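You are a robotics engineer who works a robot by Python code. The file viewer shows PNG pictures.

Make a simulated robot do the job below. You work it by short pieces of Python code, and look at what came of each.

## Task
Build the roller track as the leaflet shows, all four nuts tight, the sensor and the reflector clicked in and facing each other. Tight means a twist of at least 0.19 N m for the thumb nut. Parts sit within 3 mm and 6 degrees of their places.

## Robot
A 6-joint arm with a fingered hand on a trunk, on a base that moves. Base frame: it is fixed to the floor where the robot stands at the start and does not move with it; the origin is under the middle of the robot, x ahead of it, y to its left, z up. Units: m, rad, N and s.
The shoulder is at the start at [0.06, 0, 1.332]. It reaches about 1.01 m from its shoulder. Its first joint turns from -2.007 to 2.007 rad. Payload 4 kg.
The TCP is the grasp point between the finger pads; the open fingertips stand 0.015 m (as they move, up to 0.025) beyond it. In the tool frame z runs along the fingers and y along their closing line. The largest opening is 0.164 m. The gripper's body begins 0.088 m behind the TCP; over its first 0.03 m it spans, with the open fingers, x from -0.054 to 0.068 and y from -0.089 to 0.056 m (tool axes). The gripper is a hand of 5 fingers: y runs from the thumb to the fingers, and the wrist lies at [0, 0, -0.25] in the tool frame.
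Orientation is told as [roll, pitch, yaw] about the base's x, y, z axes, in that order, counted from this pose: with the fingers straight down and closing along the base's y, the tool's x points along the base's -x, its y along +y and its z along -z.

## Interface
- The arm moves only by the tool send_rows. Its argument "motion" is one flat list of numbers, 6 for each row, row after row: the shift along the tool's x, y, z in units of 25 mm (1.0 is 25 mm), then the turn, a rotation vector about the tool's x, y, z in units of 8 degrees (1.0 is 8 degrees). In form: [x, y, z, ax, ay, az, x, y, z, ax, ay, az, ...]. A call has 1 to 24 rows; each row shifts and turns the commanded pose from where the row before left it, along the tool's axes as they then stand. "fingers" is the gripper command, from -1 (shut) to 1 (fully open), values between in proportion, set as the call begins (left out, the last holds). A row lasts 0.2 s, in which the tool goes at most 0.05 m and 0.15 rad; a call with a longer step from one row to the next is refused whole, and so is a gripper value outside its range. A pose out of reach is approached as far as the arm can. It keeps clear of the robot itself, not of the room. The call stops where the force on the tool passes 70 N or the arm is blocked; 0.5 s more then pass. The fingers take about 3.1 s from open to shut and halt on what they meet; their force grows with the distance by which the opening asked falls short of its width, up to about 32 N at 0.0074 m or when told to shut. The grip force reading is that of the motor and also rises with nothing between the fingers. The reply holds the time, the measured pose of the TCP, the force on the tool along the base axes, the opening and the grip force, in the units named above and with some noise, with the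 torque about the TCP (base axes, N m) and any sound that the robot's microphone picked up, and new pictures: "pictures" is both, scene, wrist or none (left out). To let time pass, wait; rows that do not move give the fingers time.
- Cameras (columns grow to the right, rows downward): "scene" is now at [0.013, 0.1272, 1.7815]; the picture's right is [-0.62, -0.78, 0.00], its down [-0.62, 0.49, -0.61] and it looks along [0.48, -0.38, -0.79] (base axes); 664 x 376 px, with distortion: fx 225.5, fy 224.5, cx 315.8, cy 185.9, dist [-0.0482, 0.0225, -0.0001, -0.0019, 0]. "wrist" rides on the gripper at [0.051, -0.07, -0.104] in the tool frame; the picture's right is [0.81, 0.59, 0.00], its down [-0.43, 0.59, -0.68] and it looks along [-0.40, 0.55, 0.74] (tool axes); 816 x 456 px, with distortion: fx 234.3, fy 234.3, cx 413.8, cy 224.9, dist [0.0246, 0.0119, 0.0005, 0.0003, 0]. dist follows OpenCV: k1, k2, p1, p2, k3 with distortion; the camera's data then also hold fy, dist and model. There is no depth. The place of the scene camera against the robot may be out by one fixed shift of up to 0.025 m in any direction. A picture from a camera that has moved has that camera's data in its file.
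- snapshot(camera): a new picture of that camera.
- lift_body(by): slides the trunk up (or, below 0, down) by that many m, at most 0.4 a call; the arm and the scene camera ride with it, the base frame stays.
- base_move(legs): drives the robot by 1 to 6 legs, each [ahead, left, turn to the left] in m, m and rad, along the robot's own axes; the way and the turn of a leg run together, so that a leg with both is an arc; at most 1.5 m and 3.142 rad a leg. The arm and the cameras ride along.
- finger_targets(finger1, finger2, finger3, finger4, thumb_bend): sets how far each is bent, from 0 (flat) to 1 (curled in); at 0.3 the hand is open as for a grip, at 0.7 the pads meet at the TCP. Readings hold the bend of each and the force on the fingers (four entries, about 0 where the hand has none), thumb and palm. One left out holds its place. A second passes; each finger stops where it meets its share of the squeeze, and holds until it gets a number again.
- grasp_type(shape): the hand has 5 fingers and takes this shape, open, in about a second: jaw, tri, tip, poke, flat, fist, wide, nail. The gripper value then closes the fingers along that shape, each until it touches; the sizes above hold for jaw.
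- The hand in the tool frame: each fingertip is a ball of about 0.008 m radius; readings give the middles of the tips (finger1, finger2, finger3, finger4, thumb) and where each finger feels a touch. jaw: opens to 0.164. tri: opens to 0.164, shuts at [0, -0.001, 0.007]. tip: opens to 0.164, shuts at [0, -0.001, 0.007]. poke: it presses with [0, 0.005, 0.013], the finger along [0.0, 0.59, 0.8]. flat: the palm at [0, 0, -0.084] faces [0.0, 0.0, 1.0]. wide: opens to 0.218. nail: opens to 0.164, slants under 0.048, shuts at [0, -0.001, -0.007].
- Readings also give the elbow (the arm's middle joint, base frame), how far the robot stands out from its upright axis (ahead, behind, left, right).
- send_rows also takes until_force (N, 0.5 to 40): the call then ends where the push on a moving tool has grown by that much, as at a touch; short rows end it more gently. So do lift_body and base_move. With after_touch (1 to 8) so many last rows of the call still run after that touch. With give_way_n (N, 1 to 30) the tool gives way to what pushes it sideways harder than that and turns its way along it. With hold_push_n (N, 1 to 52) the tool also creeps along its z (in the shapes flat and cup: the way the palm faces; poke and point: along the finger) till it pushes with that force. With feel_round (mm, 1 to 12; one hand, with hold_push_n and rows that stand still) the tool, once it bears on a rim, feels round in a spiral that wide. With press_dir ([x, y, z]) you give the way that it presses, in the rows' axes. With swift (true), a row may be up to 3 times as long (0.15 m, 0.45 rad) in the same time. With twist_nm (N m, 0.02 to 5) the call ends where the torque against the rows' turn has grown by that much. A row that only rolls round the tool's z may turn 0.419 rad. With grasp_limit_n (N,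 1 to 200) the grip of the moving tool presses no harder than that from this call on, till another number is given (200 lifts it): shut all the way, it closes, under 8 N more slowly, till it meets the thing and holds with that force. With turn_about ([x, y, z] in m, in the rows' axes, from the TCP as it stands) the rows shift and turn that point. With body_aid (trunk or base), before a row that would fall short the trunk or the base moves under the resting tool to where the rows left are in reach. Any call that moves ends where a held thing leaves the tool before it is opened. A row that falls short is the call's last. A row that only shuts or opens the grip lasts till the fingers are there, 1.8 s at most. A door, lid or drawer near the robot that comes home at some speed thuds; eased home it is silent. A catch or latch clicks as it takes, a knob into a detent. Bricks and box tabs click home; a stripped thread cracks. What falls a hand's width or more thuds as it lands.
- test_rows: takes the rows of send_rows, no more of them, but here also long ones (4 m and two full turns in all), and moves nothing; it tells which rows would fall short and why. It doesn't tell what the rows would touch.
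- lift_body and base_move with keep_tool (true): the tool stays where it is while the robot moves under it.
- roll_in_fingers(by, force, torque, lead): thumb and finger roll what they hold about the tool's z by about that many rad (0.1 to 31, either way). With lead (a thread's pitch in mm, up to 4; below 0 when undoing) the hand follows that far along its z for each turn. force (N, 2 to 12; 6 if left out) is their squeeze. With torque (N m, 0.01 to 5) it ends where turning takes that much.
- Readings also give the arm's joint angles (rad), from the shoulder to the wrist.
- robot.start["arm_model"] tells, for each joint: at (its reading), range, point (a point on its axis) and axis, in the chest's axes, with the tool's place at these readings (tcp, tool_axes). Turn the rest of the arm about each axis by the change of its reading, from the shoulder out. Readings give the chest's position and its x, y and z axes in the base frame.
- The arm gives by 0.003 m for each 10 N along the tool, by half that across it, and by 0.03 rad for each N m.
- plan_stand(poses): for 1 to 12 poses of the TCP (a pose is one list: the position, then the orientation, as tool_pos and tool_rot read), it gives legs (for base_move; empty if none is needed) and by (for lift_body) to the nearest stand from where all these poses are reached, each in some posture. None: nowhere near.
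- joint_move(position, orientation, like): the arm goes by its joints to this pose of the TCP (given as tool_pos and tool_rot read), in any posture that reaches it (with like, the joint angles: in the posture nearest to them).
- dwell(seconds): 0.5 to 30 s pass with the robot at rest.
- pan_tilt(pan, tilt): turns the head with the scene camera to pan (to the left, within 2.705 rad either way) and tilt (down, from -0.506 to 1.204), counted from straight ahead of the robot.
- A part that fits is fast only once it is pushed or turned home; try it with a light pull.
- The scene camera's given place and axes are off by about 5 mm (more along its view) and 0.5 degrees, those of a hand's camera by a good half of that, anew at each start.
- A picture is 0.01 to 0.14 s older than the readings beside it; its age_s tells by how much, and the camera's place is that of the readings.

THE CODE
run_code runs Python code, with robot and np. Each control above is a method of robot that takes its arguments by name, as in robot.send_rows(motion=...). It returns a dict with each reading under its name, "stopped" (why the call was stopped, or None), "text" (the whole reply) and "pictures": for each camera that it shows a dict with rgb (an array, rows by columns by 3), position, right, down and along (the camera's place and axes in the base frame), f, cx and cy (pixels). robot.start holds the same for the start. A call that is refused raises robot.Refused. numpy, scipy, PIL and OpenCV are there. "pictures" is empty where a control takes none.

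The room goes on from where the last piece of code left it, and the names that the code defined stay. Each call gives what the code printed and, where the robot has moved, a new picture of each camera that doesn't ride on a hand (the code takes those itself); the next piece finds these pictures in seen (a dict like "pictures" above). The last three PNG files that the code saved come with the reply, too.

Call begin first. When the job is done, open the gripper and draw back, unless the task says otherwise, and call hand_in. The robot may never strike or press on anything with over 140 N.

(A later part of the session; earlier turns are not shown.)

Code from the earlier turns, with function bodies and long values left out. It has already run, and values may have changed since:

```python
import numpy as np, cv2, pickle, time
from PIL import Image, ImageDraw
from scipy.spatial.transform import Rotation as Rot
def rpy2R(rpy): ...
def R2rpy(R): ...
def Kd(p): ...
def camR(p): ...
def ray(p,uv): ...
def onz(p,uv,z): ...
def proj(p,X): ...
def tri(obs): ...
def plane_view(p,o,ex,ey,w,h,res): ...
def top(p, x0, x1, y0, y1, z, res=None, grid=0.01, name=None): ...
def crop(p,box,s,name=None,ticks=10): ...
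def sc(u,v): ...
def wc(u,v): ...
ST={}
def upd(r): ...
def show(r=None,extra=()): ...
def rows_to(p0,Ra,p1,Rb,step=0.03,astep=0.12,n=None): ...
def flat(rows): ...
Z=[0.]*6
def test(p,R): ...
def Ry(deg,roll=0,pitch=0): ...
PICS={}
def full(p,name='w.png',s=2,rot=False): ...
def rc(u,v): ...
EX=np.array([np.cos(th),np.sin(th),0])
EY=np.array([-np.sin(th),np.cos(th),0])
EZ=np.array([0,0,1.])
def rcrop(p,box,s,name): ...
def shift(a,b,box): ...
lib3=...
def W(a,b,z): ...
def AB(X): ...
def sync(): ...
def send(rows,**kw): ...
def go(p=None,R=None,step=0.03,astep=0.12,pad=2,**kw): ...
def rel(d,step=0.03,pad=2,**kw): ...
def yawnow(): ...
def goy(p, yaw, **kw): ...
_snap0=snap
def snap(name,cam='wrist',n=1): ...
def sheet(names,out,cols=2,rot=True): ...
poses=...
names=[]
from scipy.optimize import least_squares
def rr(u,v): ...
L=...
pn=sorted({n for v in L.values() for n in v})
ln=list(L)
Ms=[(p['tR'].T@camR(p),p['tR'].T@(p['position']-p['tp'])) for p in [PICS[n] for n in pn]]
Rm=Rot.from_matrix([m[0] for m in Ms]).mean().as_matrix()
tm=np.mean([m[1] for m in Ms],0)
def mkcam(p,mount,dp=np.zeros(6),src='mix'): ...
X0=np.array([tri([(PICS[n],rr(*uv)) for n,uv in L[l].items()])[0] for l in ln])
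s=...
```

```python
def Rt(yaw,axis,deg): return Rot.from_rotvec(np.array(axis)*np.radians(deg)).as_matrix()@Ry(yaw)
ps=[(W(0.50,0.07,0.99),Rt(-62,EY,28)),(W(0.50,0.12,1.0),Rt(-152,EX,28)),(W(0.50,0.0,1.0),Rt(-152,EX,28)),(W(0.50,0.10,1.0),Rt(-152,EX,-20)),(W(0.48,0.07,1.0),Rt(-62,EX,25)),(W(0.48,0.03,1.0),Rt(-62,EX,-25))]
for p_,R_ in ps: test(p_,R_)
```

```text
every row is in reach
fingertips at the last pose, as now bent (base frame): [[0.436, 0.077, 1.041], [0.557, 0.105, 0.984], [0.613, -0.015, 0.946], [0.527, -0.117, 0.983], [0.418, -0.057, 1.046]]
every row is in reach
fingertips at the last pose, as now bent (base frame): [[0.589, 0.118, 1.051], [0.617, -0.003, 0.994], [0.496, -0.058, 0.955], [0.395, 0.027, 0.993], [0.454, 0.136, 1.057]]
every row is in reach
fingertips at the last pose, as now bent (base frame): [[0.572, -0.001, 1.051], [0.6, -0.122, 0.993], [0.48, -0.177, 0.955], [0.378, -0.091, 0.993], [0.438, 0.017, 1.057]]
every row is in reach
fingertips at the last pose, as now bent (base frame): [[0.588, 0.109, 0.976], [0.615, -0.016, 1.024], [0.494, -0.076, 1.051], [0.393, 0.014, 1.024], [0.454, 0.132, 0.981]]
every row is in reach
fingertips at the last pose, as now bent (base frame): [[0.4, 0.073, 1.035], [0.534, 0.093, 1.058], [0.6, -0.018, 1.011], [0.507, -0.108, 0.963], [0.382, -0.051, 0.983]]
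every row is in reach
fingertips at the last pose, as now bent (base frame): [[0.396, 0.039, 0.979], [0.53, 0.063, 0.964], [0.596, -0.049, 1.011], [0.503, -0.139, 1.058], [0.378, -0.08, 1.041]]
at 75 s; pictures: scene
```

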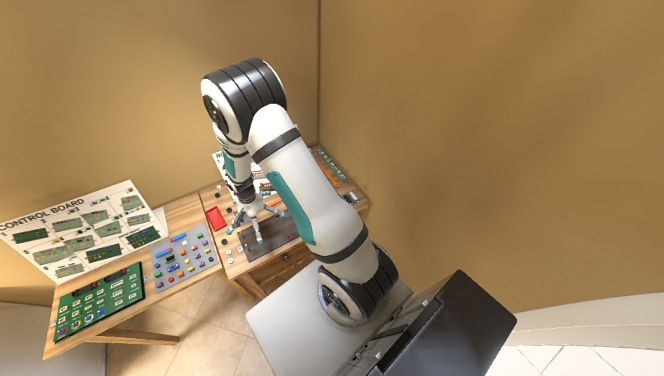

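```python
names=[]
for i,(p_,R_) in enumerate(ps):
    r=go(p_,R_,astep=0.1,pad=3); print(ST['e'],r['stopped'],r['joint angles']); snap('e%d'%i,n=2); names.append('e%d'%i)
    if r['stopped']: break
r=go(W(0.48,0.1,1.0),Ry(-62))
sheet(names,'w1.png')
```

```text
[-0.0001 -0.0002  0.0009] None [0.031, 0.892, 0.0, 1.649, 0.056, 1.089, -0.562]
[ 0.0001 -0.0007  0.0015] None [0.155, 0.677, 0.0, 2.08, 0.948, 0.616, 0.077]
[ 0.0029 -0.0007 -0.001 ] None [0.417, 0.707, 0.0, 2.016, 0.759, 0.716, 0.009]
[-0.0003 -0.0026 -0.0024] None [-0.236, 0.695, 0.0, 1.983, -0.538, 0.668, 1.778]
[-0.0012 -0.0007 -0.0002] None [0.248, 0.639, 0.0, 2.143, 0.864, 0.586, -1.518]
[-0.0006  0.0009  0.0008] None [-0.152, 0.658, 0.0, 2.093, -0.723, 0.653, 0.304]
at 95 s; pictures: scene, w1.png
```

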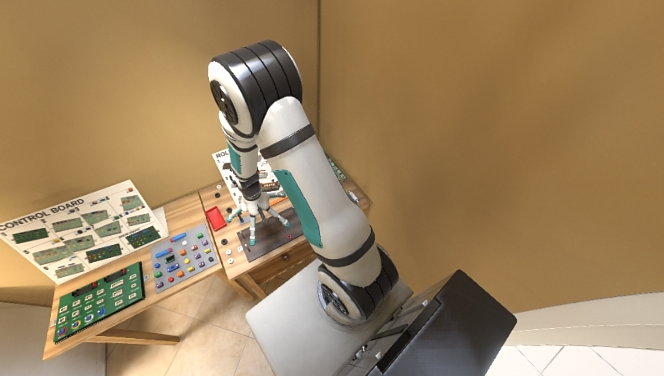

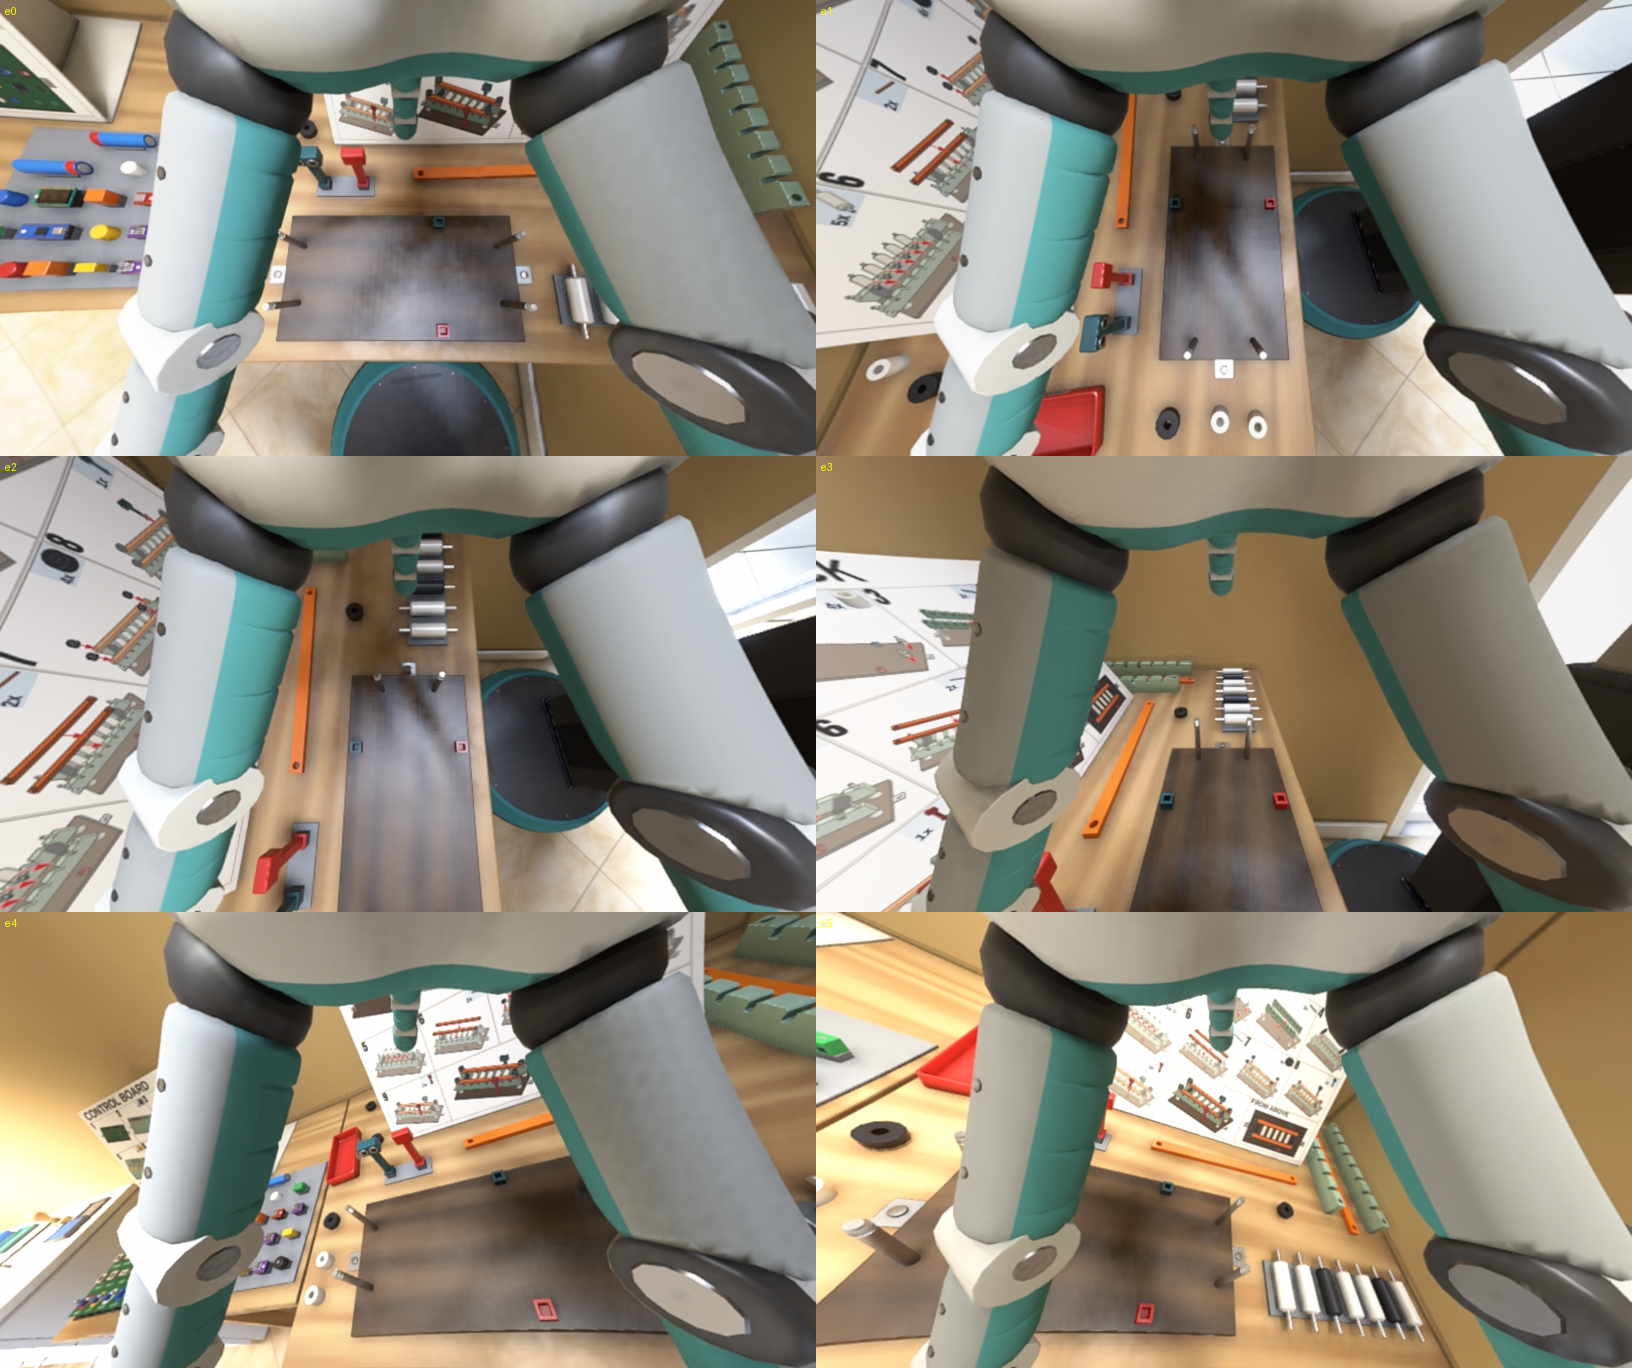

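```python
add={'red':{'e0':(443,329),'e1':(454,203),'e2':(461,290),'e3':(465,343),'e4':(545,396),'e5':(329,400)},
'teal':{'e0':(438,221),'e1':(359,202),'e2':(356,290),'e3':(350,343),'e4':(499,264),'e5':(350,275)},
'nut1':{'e2':(354,154),'e3':(365,255),'e5':(471,297)},
'tabR':{'e0':(524,274),'e3':(406,289),'e5':(423,343)},
'tabL':{'e0':(277,274),'e1':(408,369),'e4':(355,346),'e5':(81,299)},
'sp1':{'e1':(442,427),'e4':(311,383)},'sp2':{'e1':(404,422),'e4':(320,347)},'nut2':{'e1':(351,424),'e4':(329,308)},
'sFL':{'e0':(266,306),'e1':(447,355),'e4':(337,361)},'sBL':{'e1':(371,355),'e4':(348,295)},'sFR':{'e0':(535,307),'e1':(437,126),'e2':(442,218)},'sBR':{'e0':(525,232),'e1':(378,127),'e3':(380,263),'e5':(426,287)}}
for l in add: L[l].update(add[l])
pn=sorted({n for v in L.values() for n in v})
def f(x):
    m=x[:9]; dp=x[9:9+6*len(pn)].reshape(-1,6); X=x[9+6*len(pn):].reshape(-1,3)
    C={n:mkcam(PICS[n],m,dp[i]) for i,n in enumerate(pn)}
    return np.concatenate([(proj(C[n],X[i])-rr(*uv))/0.7 for i,l in enumerate(ln) for n,uv in L[l].items()]+[(dp/np.array([.0007]*3+[.0015]*3)).ravel(),m/np.array([.004]*3+[.01]*3+[.005]*3)])
s=least_squares(f,np.r_[np.zeros(9+6*len(pn)),X0.ravel()],x_scale=0.001,loss='soft_l1'); print(s.x[:9],np.sqrt(np.mean(s.fun**2)))
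print(np.sqrt(np.diag(np.linalg.inv(s.jac.T@s.jac)))[:9])
MOUNT=s.x[:9]; LM=dict(zip(ln,s.x[9+6*len(pn):].reshape(-1,3)))
DP=dict(zip(pn,s.x[9:9+6*len(pn)].reshape(-1,6)))
for l in ln: print(l,AB(LM[l]))
def cam(n): return mkcam(PICS[n],MOUNT,DP.get(n,np.zeros(6)))
def tv(p,a0,a1,b0,b1,z,res=None,grid=0.01,name=None):
    if res is None: res=max(a1-a0,b1-b0)/1400
    im=Image.fromarray(plane_view(p,W(a1,b1,z),-EY,-EX,b1-b0,a1-a0,res))
    if grid:
        d=ImageDraw.Draw(im,'RGBA')
        for x in np.arange(np.ceil(a0/grid),np.floor(a1/grid)+1)*grid:
            v=(a1-x)/res-.5; d.line([(0,v),(im.width,v)],fill=(0,255,255,70)); d.text((2,v),'%.3f'%x,fill=(255,255,0,255))
        for y in np.arange(np.ceil(b0/grid),np.floor(b1/grid)+1)*grid:
            u=(b1-y)/res-.5; d.line([(u,0),(u,im.height)],fill=(0,255,255,70)); d.text((u+2,2),'%.3f'%y,fill=(255,255,0,255))
    if name: im.save(name)
    return im
tv(cam('e0'),0.38,0.72,-0.16,0.30,0.812,grid=0.02,name='w1.png')
tv(cam('d1'),0.38,0.92,-0.46,-0.06,0.83,grid=0.02,name='w2.png')
```

```text
[-0.0005  0.004   0.0049 -0.0032  0.0031 -0.0055 -0.0003 -0.001  -0.0054] 0.8277400786242153
[0.0007 0.0007 0.0013 0.0028 0.0026 0.0018 0.0037 0.0023 0.0039]
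red [0.4307 0.0235 0.8188]
teal [0.5645 0.0239 0.8175]
nut1 [ 0.5786 -0.1769  0.811 ]
tabR [ 0.4975 -0.0873  0.8025]
tabL [0.4967 0.2367 0.8021]
sp1 [0.4591 0.2882 0.8149]
sp2 [0.5018 0.2846 0.8147]
nut2 [0.5608 0.288  0.8116]
sFL [0.4605 0.2026 0.8775]
sBL [0.5328 0.2031 0.8782]
sFR [ 0.4616 -0.0533  0.8788]
sBR [ 0.5335 -0.0532  0.8778]
at 95 s; pictures: w1.png, w2.png
```

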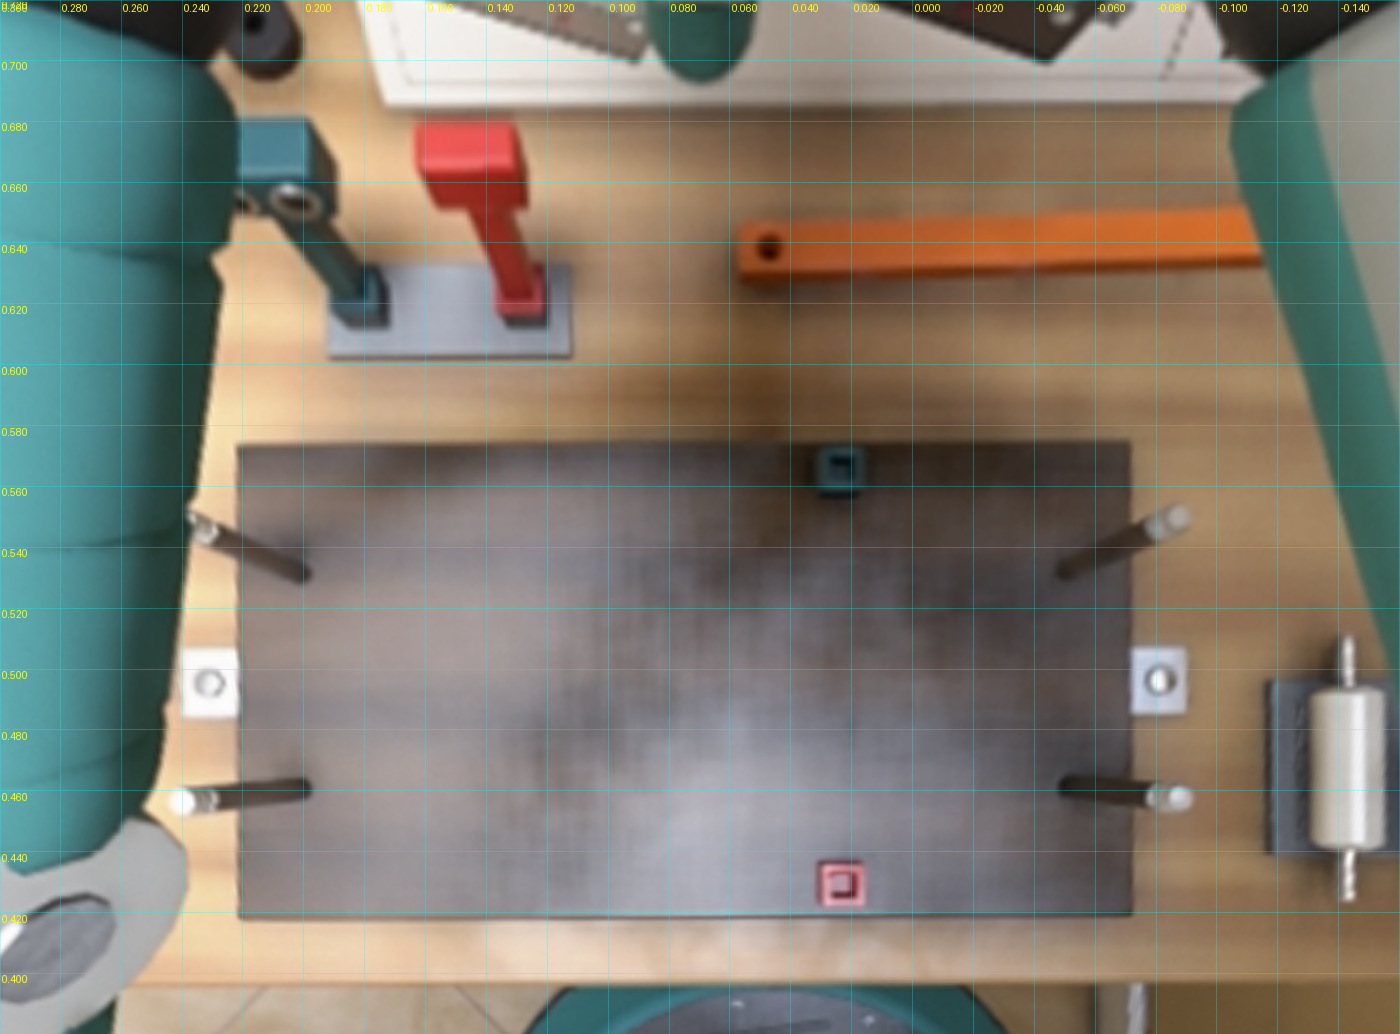

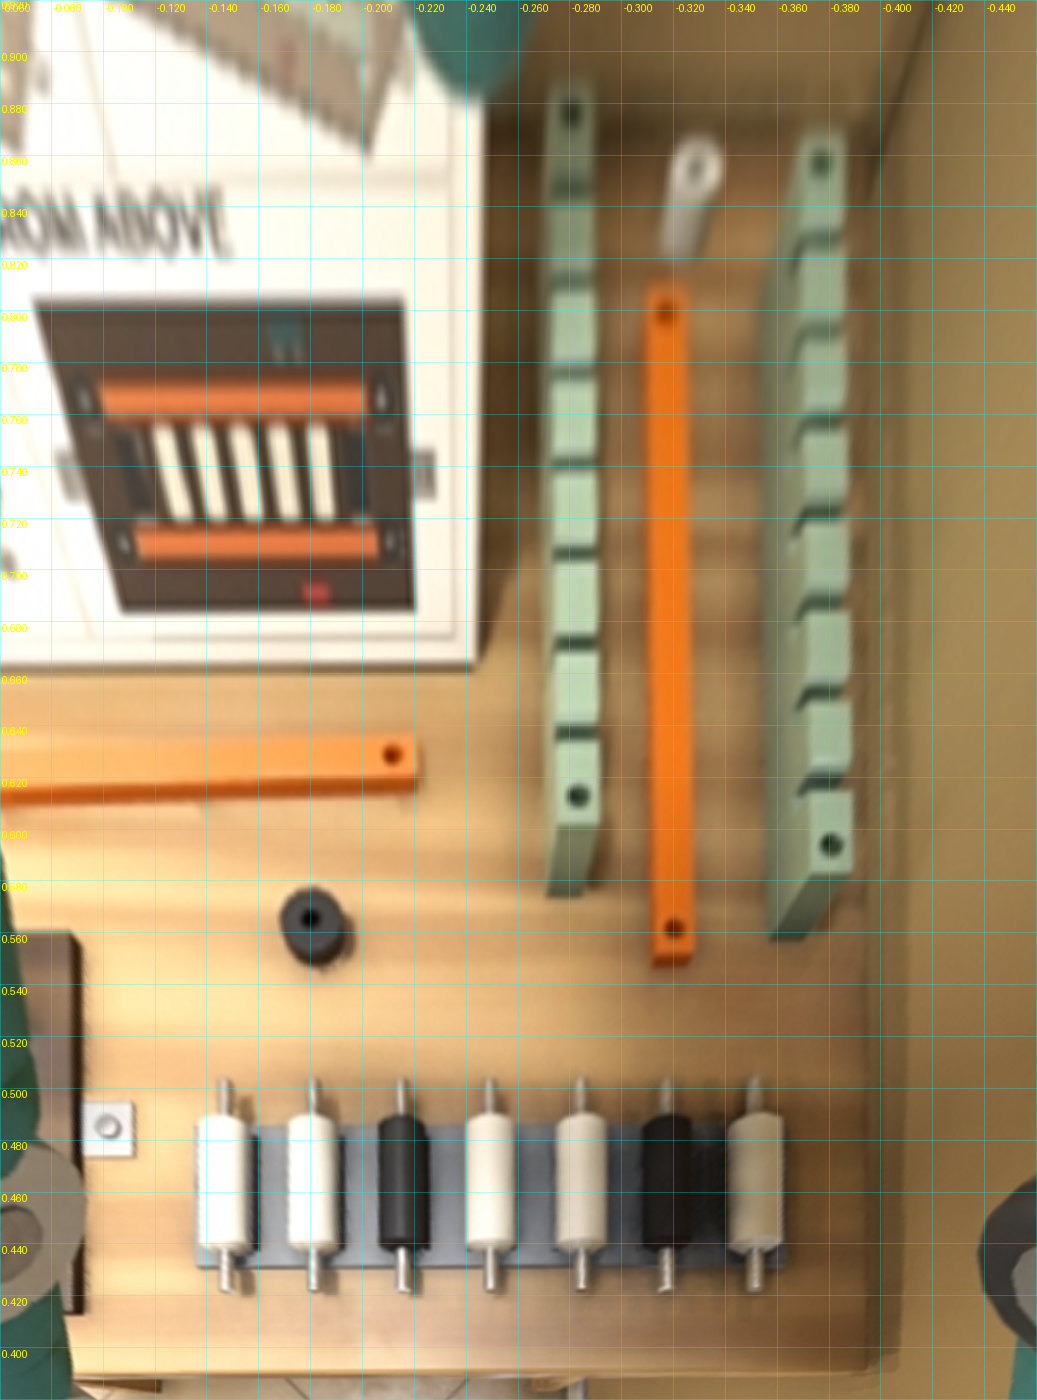

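```python
for n,uv in [('e2',(490,195)),('e2',(540,196)),('e1',(480,172)),('d3',(500,342)),('e3',(510,365)),('e0',(522,370)),('e0',(533,450))]:
    print(n,AB(onz(cam(n),rr(*uv),0.08)))
# wall corner line
for n,uvs in [('b2',[(1095/2,375/2)]),('b1',[(1428/2,240/2),(1620/2,55/2)]),('d2',[(345,145),(333,100)]),('d1',[(478,138),(495,95)]),('d3',[(10,50),(160,205)]),('r0',[(1340/2,105/2),(1415/2,5/2)])]:
    for uv in uvs:
        c=cam(n); o=AB(c['position']); v=AB(ray(c,rr(*uv))); print(n,o,v[1]/v[0], [round(o[1]+(a-o[0])*v[1]/v[0],4) for a in(0.93,0.95,0.97)])
def rz(n,box,s):
    im=Image.fromarray(PICS[n]['rgb']).rotate(180).crop(box); return im.resize((int(im.width*s),int(im.height*s)),Image.BICUBIC)
def mosaic(ims,name,cols=3):
    w=max(i.width for i in ims);h=max(i.height for i in ims);rows=-(-len(ims)//cols)
    S=Image.new('RGB',(w*cols,h*rows))
    for i,im in enumerate(ims): S.paste(im,(w*(i%cols),h*(i//cols)))
    S.save(name)
mosaic([rz('c0',(490,210,550,270),8),rz('d0',(325,280,385,340),8),rz('c3',(480,220,600,340),4),rz('c4',(470,210,590,330),4),rz('d9',(425,385,485,445),8),rz('c1',(305,280,365,340),8)],'w1.png')
mosaic([rz('d3',(270,180,390,300),6),rz('d2',(290,150,470,290),4),rz('c2',(350,170,470,320),5),rz('d3',(400,320,530,440),6)],'w2.png',2)
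```

```text
e2 [ 0.088  -0.4277  0.08  ]
e2 [-0.1456 -0.4214  0.08  ]
e1 [ 0.1245 -0.4317  0.08  ]
d3 [ 0.132  -0.4343  0.08  ]
e3 [ 0.0414 -0.438   0.08  ]
e0 [ 0.1855 -0.3929  0.08  ]
e0 [-0.0604 -0.3931  0.08  ]
b2 [ 0.5298 -0.1209  1.1233] -0.7553347841593124 [np.float64(-0.4232), np.float64(-0.4383), np.float64(-0.4534)]
b1 [0.5304 0.0601 1.1171] -1.2125008523360814 [np.float64(-0.4245), np.float64(-0.4488), np.float64(-0.473)]
b1 [0.5304 0.0601 1.1171] -1.2001177943098407 [np.float64(-0.4196), np.float64(-0.4436), np.float64(-0.4676)]
d2 [ 0.459  -0.1618  1.0785] -0.5464360306421379 [np.float64(-0.4192), np.float64(-0.4301), np.float64(-0.441)]
d2 [ 0.459  -0.1618  1.0785] -0.530746157082262 [np.float64(-0.4118), np.float64(-0.4224), np.float64(-0.433)]
d1 [ 0.3671 -0.2384  1.0811] -0.32669903613772605 [np.float64(-0.4223), np.float64(-0.4288), np.float64(-0.4354)]
d1 [ 0.3671 -0.2384  1.0811] -0.3499553191228883 [np.float64(-0.4354), np.float64(-0.4424), np.float64(-0.4494)]
d3 [ 0.5219 -0.1167  1.0703] -0.7877384275573065 [np.float64(-0.4382), np.float64(-0.4539), np.float64(-0.4697)]
d3 [ 0.5219 -0.1167  1.0703] -0.7457730938088462 [np.float64(-0.4211), np.float64(-0.436), np.float64(-0.4509)]
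r0 [0.4194 0.0217 1.1196] -0.8749806710472142 [np.float64(-0.425), np.float64(-0.4425), np.float64(-0.46)]
r0 [0.4194 0.0217 1.1196] -0.874203832793941 [np.float64(-0.4247), np.float64(-0.4421), np.float64(-0.4596)]
at 95 s; pictures: w1.png, w2.png
```

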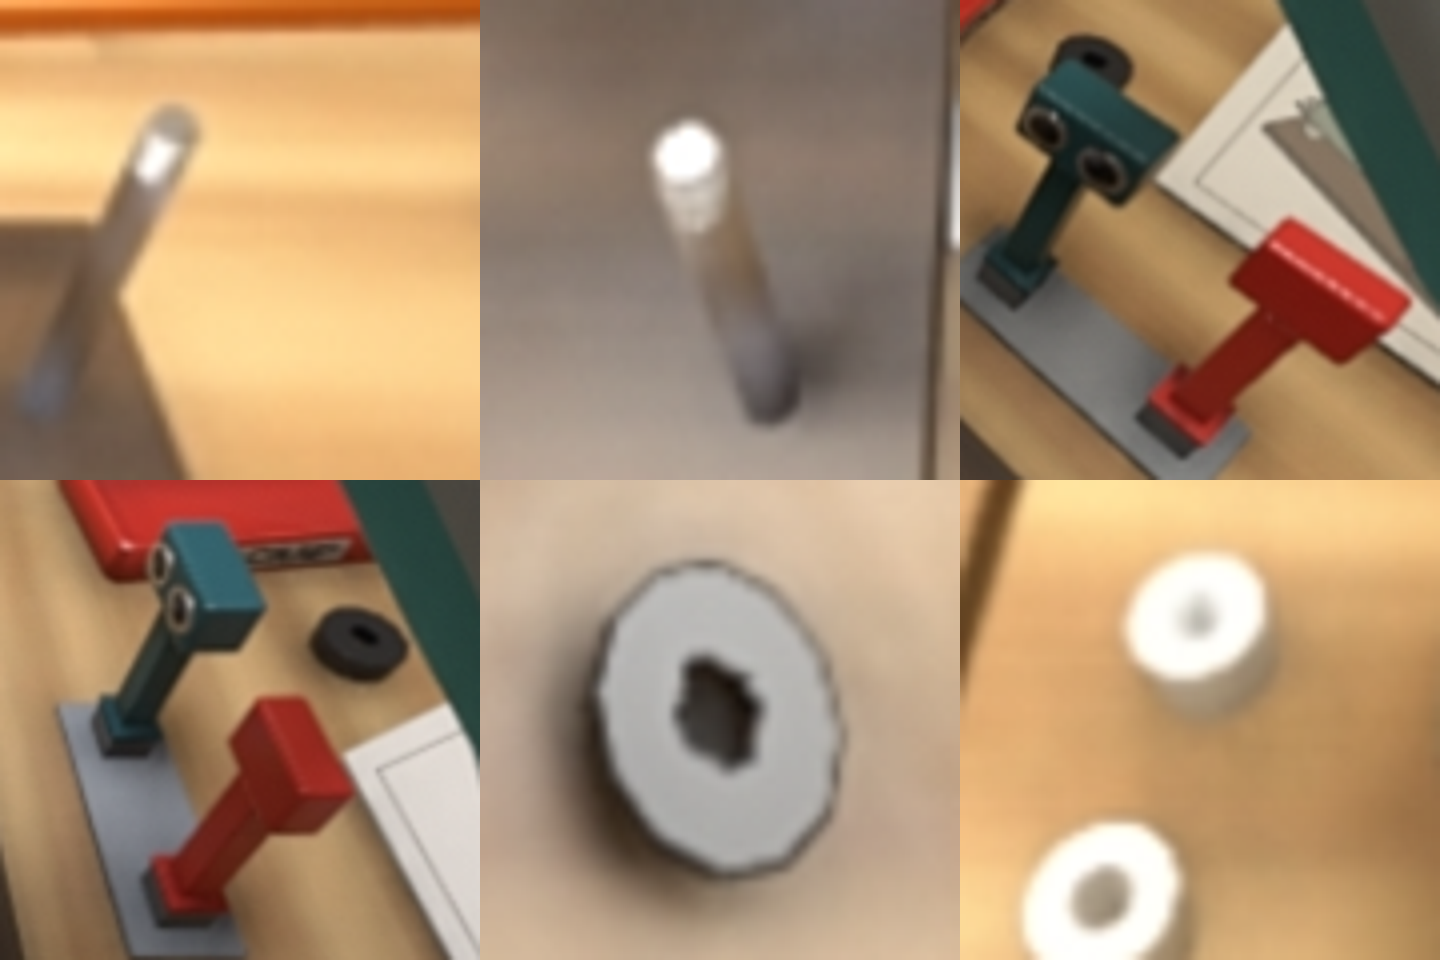

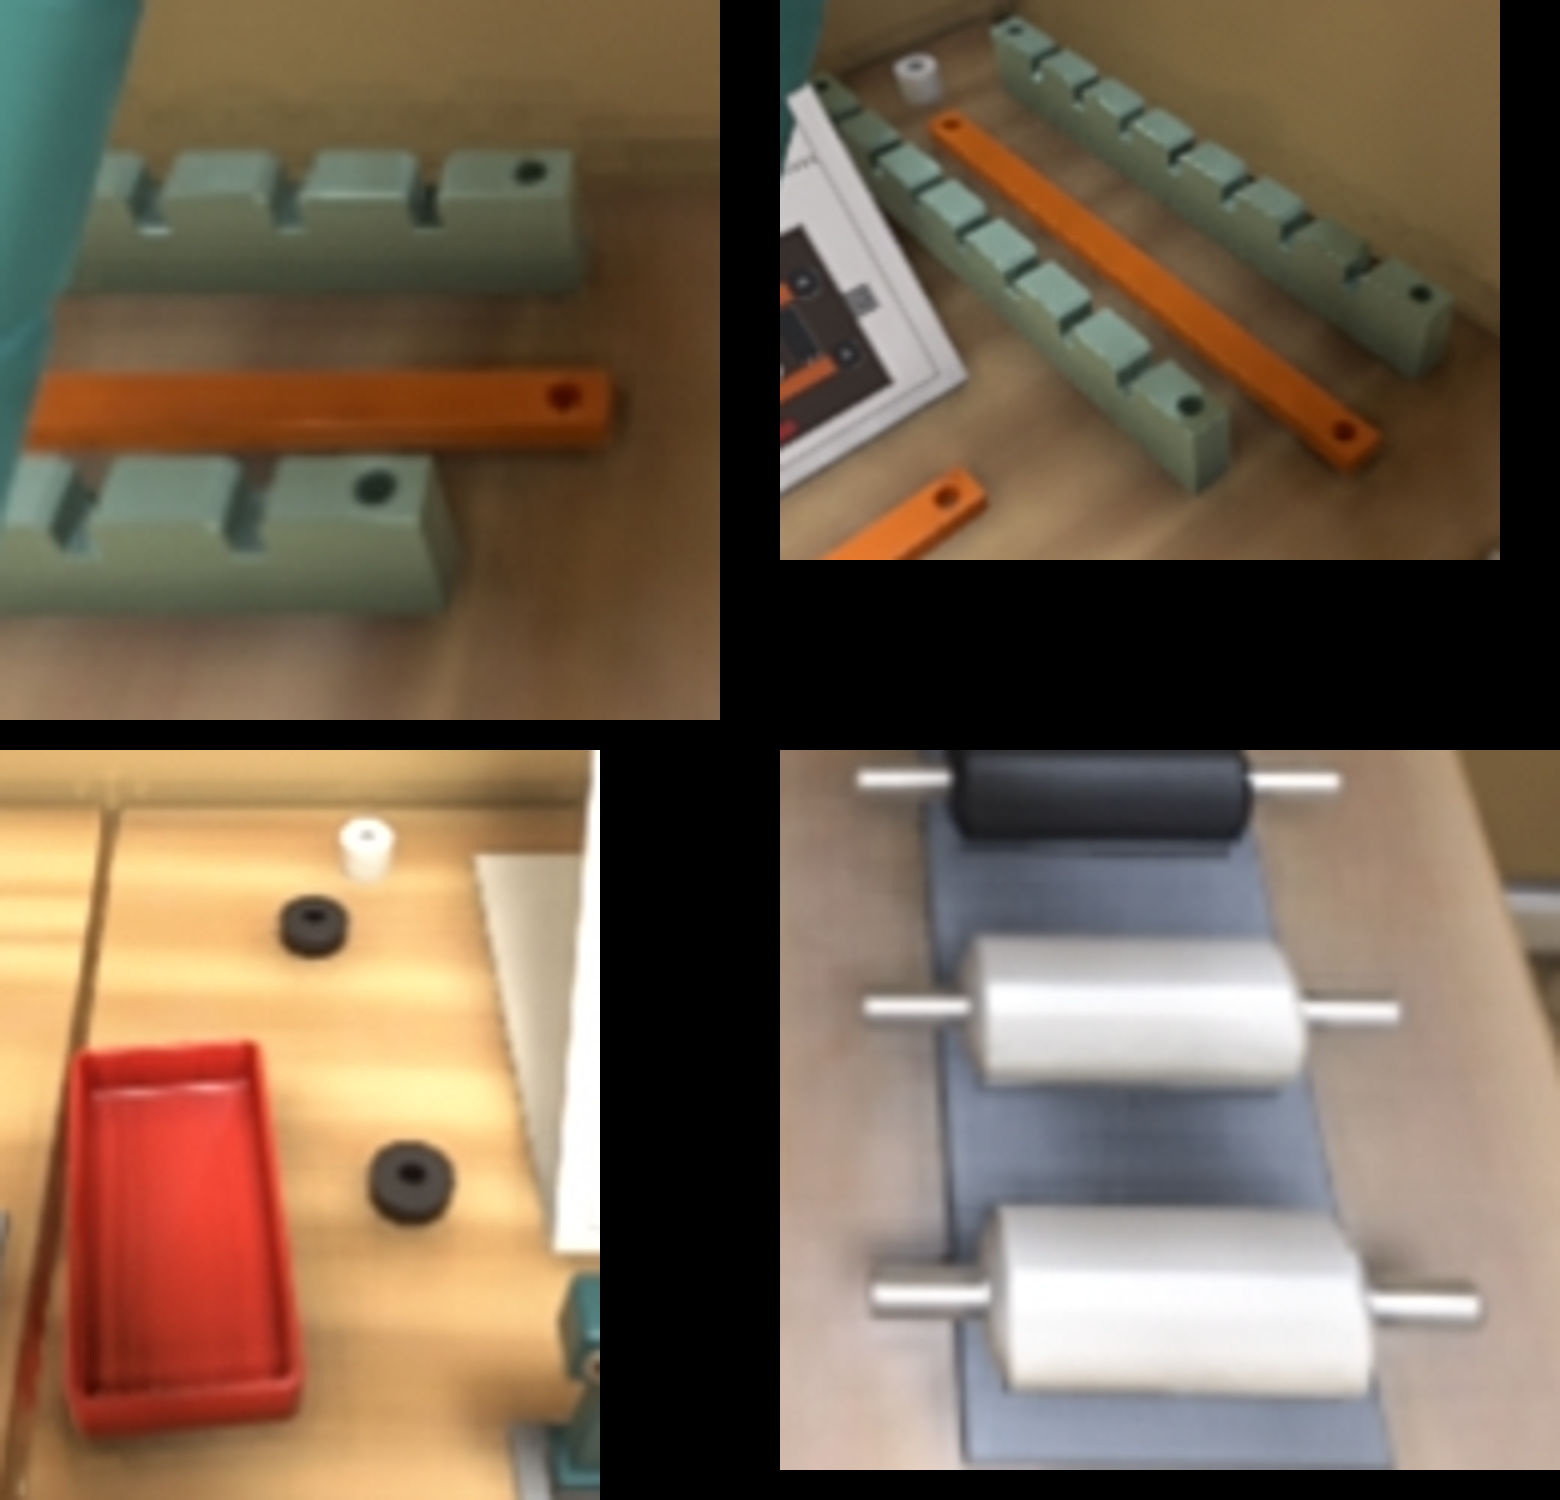

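```python
lib4=r'''
from scipy.ndimage import map_coordinates, gaussian_filter
from scipy.optimize import least_squares
RT=np.array([EX,EY,EZ]).T
def Rz(a): c,s=np.cos(a),np.sin(a); return np.array([[c,-s,0],[s,c,0],[0,0,1.]])
# primitives (world): ('box',c,R,half,flags) ('cyl',c,R,(r,h),flags) axis = R[:,2]
def box(c,R,h,fl=''): return ('box',np.array(c,float),R,np.array(h,float),fl)
def cyl(c,R,r,h,fl=''): return ('cyl',np.array(c,float),R,np.array([r,h],float),fl)
def hit(pr,o,X,eps=0.0004):
    k,c,R,h,fl=pr
    if 'H' in fl: return np.zeros(len(X),bool)
    ol=(o-c)@R; d=(X-c)@R-ol; d=np.where(np.abs(d)<1e-9,1e-9,d)
    if k=='box':
        hh=np.maximum(h-eps,1e-5); t1=(-hh-ol)/d;t2=(hh-ol)/d
        lo=np.minimum(t1,t2).max(1);hi=np.maximum(t1,t2).min(1)
    else:
        r=h[0]-eps;hh=max(h[1]-eps,1e-5); A=d[:,0]**2+d[:,1]**2;B=ol[0]*d[:,0]+ol[1]*d[:,1];C=ol[0]**2+ol[1]**2-r*r
        D=B*B-A*C; s=np.sqrt(np.maximum(D,0)); t1=(-hh-ol[2])/d[:,2];t2=(hh-ol[2])/d[:,2]
        lo=np.maximum((-B-s)/A,np.minimum(t1,t2));hi=np.where(D>0,np.minimum((-B+s)/A,np.maximum(t1,t2)),-1)
    return (lo<hi)&(lo<1)&(hi>0)
def samples(pr,o,ds):
    # returns unit coords U (n,3), local tangent T (n,3), kind (0 fixed, +-1 silhouette side)
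    k,c,R,h,fl=pr; ol=(o-c)@R; U=[];T=[];K=[]
    if k=='box':
        for ax in range(3):
            if 'xyz'[ax] in fl: continue
            i,j=[m for m in range(3) if m!=ax]; n=int(min(40,max(2,2*h[ax]/ds)))
            if h[ax]<0.002: continue
            for si in(-1,1):
                for sj in(-1,1):
                    f1=ol[i]*si>h[i];f2=ol[j]*sj>h[j]
                    if not(f1 or f2): continue
                    if 's' in fl and f1 and f2: continue
                    if 'b' in fl and ax!=2 and sj==-1: continue
                    for t in (np.arange(n)+.5)/n*2-1:
                        u=np.zeros(3);u[ax]=t*(1-0.001/h[ax]);u[i]=si;u[j]=sj;U.append(u);T.append(np.eye(3)[ax]);K.append(0)
    else:
        n=int(min(40,max(12,2*np.pi*h[0]/ds)))
        for s in(-1,1):
            if (s==-1 and 'b' in fl) or (s==1 and 't' in fl): continue
            for t in np.arange(n)/n*2*np.pi:
                u=np.array([np.cos(t),np.sin(t),s]); f1=ol[2]*s>h[1]; f2=ol[0]*u[0]+ol[1]*u[1]>h[0]
                if not(f1 or f2): continue
                if 's' in fl and f1 and f2: continue
                U.append(u);T.append([-u[1],u[0],0]);K.append(0)
        if 'H' not in fl and 'z' not in fl and np.hypot(*ol[:2])>h[0]*1.5:
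            n=int(min(30,max(2,2*h[1]/ds)))
            for s in(-1,1):
                for t in (np.arange(n)+.5)/n*2-1: U.append([0,0,t*0.95]);T.append([0,0,1]);K.append(s)
    return np.array(U,float).reshape(-1,3),np.array(T,float).reshape(-1,3),np.array(K)
def pts(pr,o,U,K):
    k,c,R,h,fl=pr
    if k=='box': return c+(U*h)@R.T
    U=U.copy()
    if np.any(K):
        ol=(o-c)@R; a0=np.arctan2(ol[1],ol[0]); da=np.arccos(min(1,h[0]/np.hypot(*ol[:2]))); m=K!=0
        U[m,0]=np.cos(a0+K[m]*da);U[m,1]=np.sin(a0+K[m]*da)
    return c+(U*np.array([h[0],h[0],h[1]]))@R.T
def measure(c,prims,mask,rad,thr=5,dpx=2.0,occ=()):
    o=c['position']; img=c['rgb'].astype(np.float32); out=[]
    for ip,pr in enumerate(prims):
        if 'O' in pr[4]: continue
        U,T,K=samples(pr,o,np.linalg.norm(pr[1]-o)/c['f']*dpx)
        if not len(U): continue
        X=pts(pr,o,U,K); uv=proj(c,X); t=proj(c,X+T@pr[2].T*1e-4)-uv; tn=np.linalg.norm(t,axis=1); t/=np.maximum(tn,1e-9)[:,None]; nn=np.c_[-t[:,1],t[:,0]]
        H,Wd=img.shape[:2]
        ok=(uv[:,0]>4)&(uv[:,0]<Wd-5)&(uv[:,1]>4)&(uv[:,1]<H-5)
        if mask is not None: ok&=mask[np.clip(uv[:,1].round().astype(int),0,H-1),np.clip(uv[:,0].round().astype(int),0,Wd-1)]
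        for jp,q in enumerate(list(prims)+list(occ)):
            if jp!=ip: ok&=~hit(q,o,X)
        if not ok.any(): continue
        U,K,uv,nn,t=U[ok],K[ok],uv[ok],nn[ok],t[ok]
        ss=np.arange(-rad-0.75,rad+0.76,0.25); prof=0
        for w in(-0.8,0,0.8):
            P=(uv[:,None]+nn[:,None]*ss[None,:,None]+t[:,None]*w).astype(np.float32)
            prof=prof+cv2.remap(img,P[...,0],P[...,1],cv2.INTER_CUBIC)/3
        g=np.linalg.norm(prof[:,4:]-prof[:,:-4],axis=2); s2=ss[2:-2]
        pk=np.zeros_like(g); pk[:,1:-1]=np.where((g[:,1:-1]>=g[:,:-2])&(g[:,1:-1]>g[:,2:]),g[:,1:-1],0)
        j=(pk*np.exp(-0.5*(s2/(rad*0.7))**2)).argmax(1); r_=np.arange(len(j)); gm=pk[r_,j]; j=np.clip(j,1,len(s2)-2)
        den=g[r_,j-1]-2*g[r_,j]+g[r_,j+1]; off=s2[j]+0.25*np.clip(0.5*(g[r_,j-1]-g[r_,j+1])/np.where(den==0,-1,den),-1,1)
        m=gm>thr
        if m.any(): out.append((ip,U[m],K[m],(uv+nn*off[:,None])[m],nn[m],np.minimum(1,gm[m]/25)**0.5))
    return out
def resid(c,prims,ms):
    if not ms: return np.zeros(0)
    X=np.concatenate([pts(prims[m[0]],c['position'],m[1],m[2]) for m in ms])
    return ((proj(c,X)-np.concatenate([m[3] for m in ms]))*np.concatenate([m[4] for m in ms])).sum(1)*np.concatenate([m[5] for m in ms])
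def overlay(c,prims,bx=None,s=4,occ=(),col=(0,255,0),margin=15,ms=None):
    o=c['position']; P=[]
    for ip,pr in enumerate(prims):
        if 'O' in pr[4]: continue
        U,T,K=samples(pr,o,np.linalg.norm(pr[1]-o)/c['f']*1.5)
        if not len(U): continue
        X=pts(pr,o,U,K); ok=np.ones(len(X),bool)
        for jp,q in enumerate(list(prims)+list(occ)):
            if jp!=ip: ok&=~hit(q,o,X)
        P.append(proj(c,X[ok]))
    P=np.concatenate(P); H,Wd=c['rgb'].shape[:2]; fl=Wd==816
    if fl: P=np.array([Wd-1,H-1])-P
    if bx is None:
        Q=P[(P[:,0]>0)&(P[:,0]<Wd)&(P[:,1]>0)&(P[:,1]<H)]
        if not len(Q): Q=np.array([[Wd/2,H/2]])
        bx=(int(Q[:,0].min()-margin),int(Q[:,1].min()-margin),int(Q[:,0].max()+margin),int(Q[:,1].max()+margin))
    if s>20: s=s/max(bx[2]-bx[0],bx[3]-bx[1])
    im=Image.fromarray(c['rgb']); im=(im.rotate(180) if fl else im).crop(bx); im=im.resize((int(im.width*s),int(im.height*s)),Image.BICUBIC); d=ImageDraw.Draw(im)
    for u,v in (P-bx[:2]+.5)*s: d.ellipse([u-1,v-1,u+1,v+1],fill=col)
    return im
def fit(model,x0,sig,cams,masks,rads=(4,2.5,1.5),occ=(),thr=5,verbose=True,scale=0.4,prior=None):
    x0=np.array(x0,float); x=x0.copy(); sig=np.array(sig,float); fr=sig>0; xp=x0 if prior is None else np.array(prior,float)
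    for rad in rads:
        pr=model(x); ms=[measure(c,pr,m,rad,thr,occ=occ) for c,m in zip(cams,masks)]
        def f(z):
            y=x.copy();y[fr]=xp[fr]+z*sig[fr];pr=model(y)
            r=np.concatenate([resid(c,pr,m) for c,m in zip(cams,ms)]); sc=max(scale,rad/4)
            return np.r_[np.sign(r)*np.sqrt(np.log1p((r/sc)**2))*0.7,z]
        s=least_squares(f,(x-xp)[fr]/sig[fr],diff_step=None,max_nfev=25); x[fr]=xp[fr]+s.x*sig[fr]
    pr=model(x); r=np.concatenate([resid(c,pr,m) for c,m in zip(cams,ms)])
    sd=np.zeros(len(x)); sd[fr]=np.sqrt(np.diag(np.linalg.inv(s.jac.T@s.jac)))*sig[fr]
    if verbose: print('fit',x,'sd(mm)',np.round(sd*1000,2),'n',len(r),'med',np.round(np.median(np.abs(r)),2) if len(r) else None)
    return x
'''
open('lib4.py','w').write(lib4); exec(lib4)
# hand mask for the wide shape (rotated picture coords)
mk=Image.new('L',(816,456),255); d=ImageDraw.Draw(mk)
d.polygon([(160,0),(672,0),(672,55),(698,65),(785,305),(816,315),(816,456),(688,456),(655,410),(604,345),(606,325),(560,265),(522,142),(506,100),(504,85),(470,80),(424,82),(422,142),(390,142),(388,90),(316,98),(304,140),(296,200),(278,255),(260,305),(268,325),(240,375),(226,456),(95,456),(115,310),(132,290),(158,90),(160,40)],fill=0)
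MW=np.array(mk.rotate(180))>0
def plate(x):
    a,b,ph,ha,hb,zt,z0,sa,sb,zs,rs,ka,kb,kz,kh=x[:15]
    R=RT@Rz(ph); P=lambda u,v,z: W(a,b,0)+R@np.array([u,v,0])+EZ*z
    pr=[box(P(0,0,(zt+z0)/2),R,[ha,hb,(zt-z0)/2],'s')]
    for i in(-1,1):
        for j in(-1,1): pr.append(cyl(P(i*sa,j*sb,(zt+zs)/2),R,rs,(zs-zt)/2,'s'))
    for i in(-1,1): pr.append(box(P(i*ka,kb,(zt+kz)/2),R,[kh,kh,(kz-zt)/2],'s'))
    for j in(-1,1): pr.append(box(P(0,j*(hb+x[15]),z0+x[17]/2),R,[x[16],x[15],x[17]/2],'s'))
    return pr
xp=np.array([0.497,0.075,0.002,0.079,0.150,0.807,0.800,0.036,0.128,0.878,0.004,0.067,-0.0513,0.818,0.0075,0.0105,0.012,0.002])
mosaic([overlay(cam(n),plate(xp),s=780) for n in['c0','d7','c5','d4']],'w1.png',2)
```

```text
at 95 s; pictures: w1.png
```

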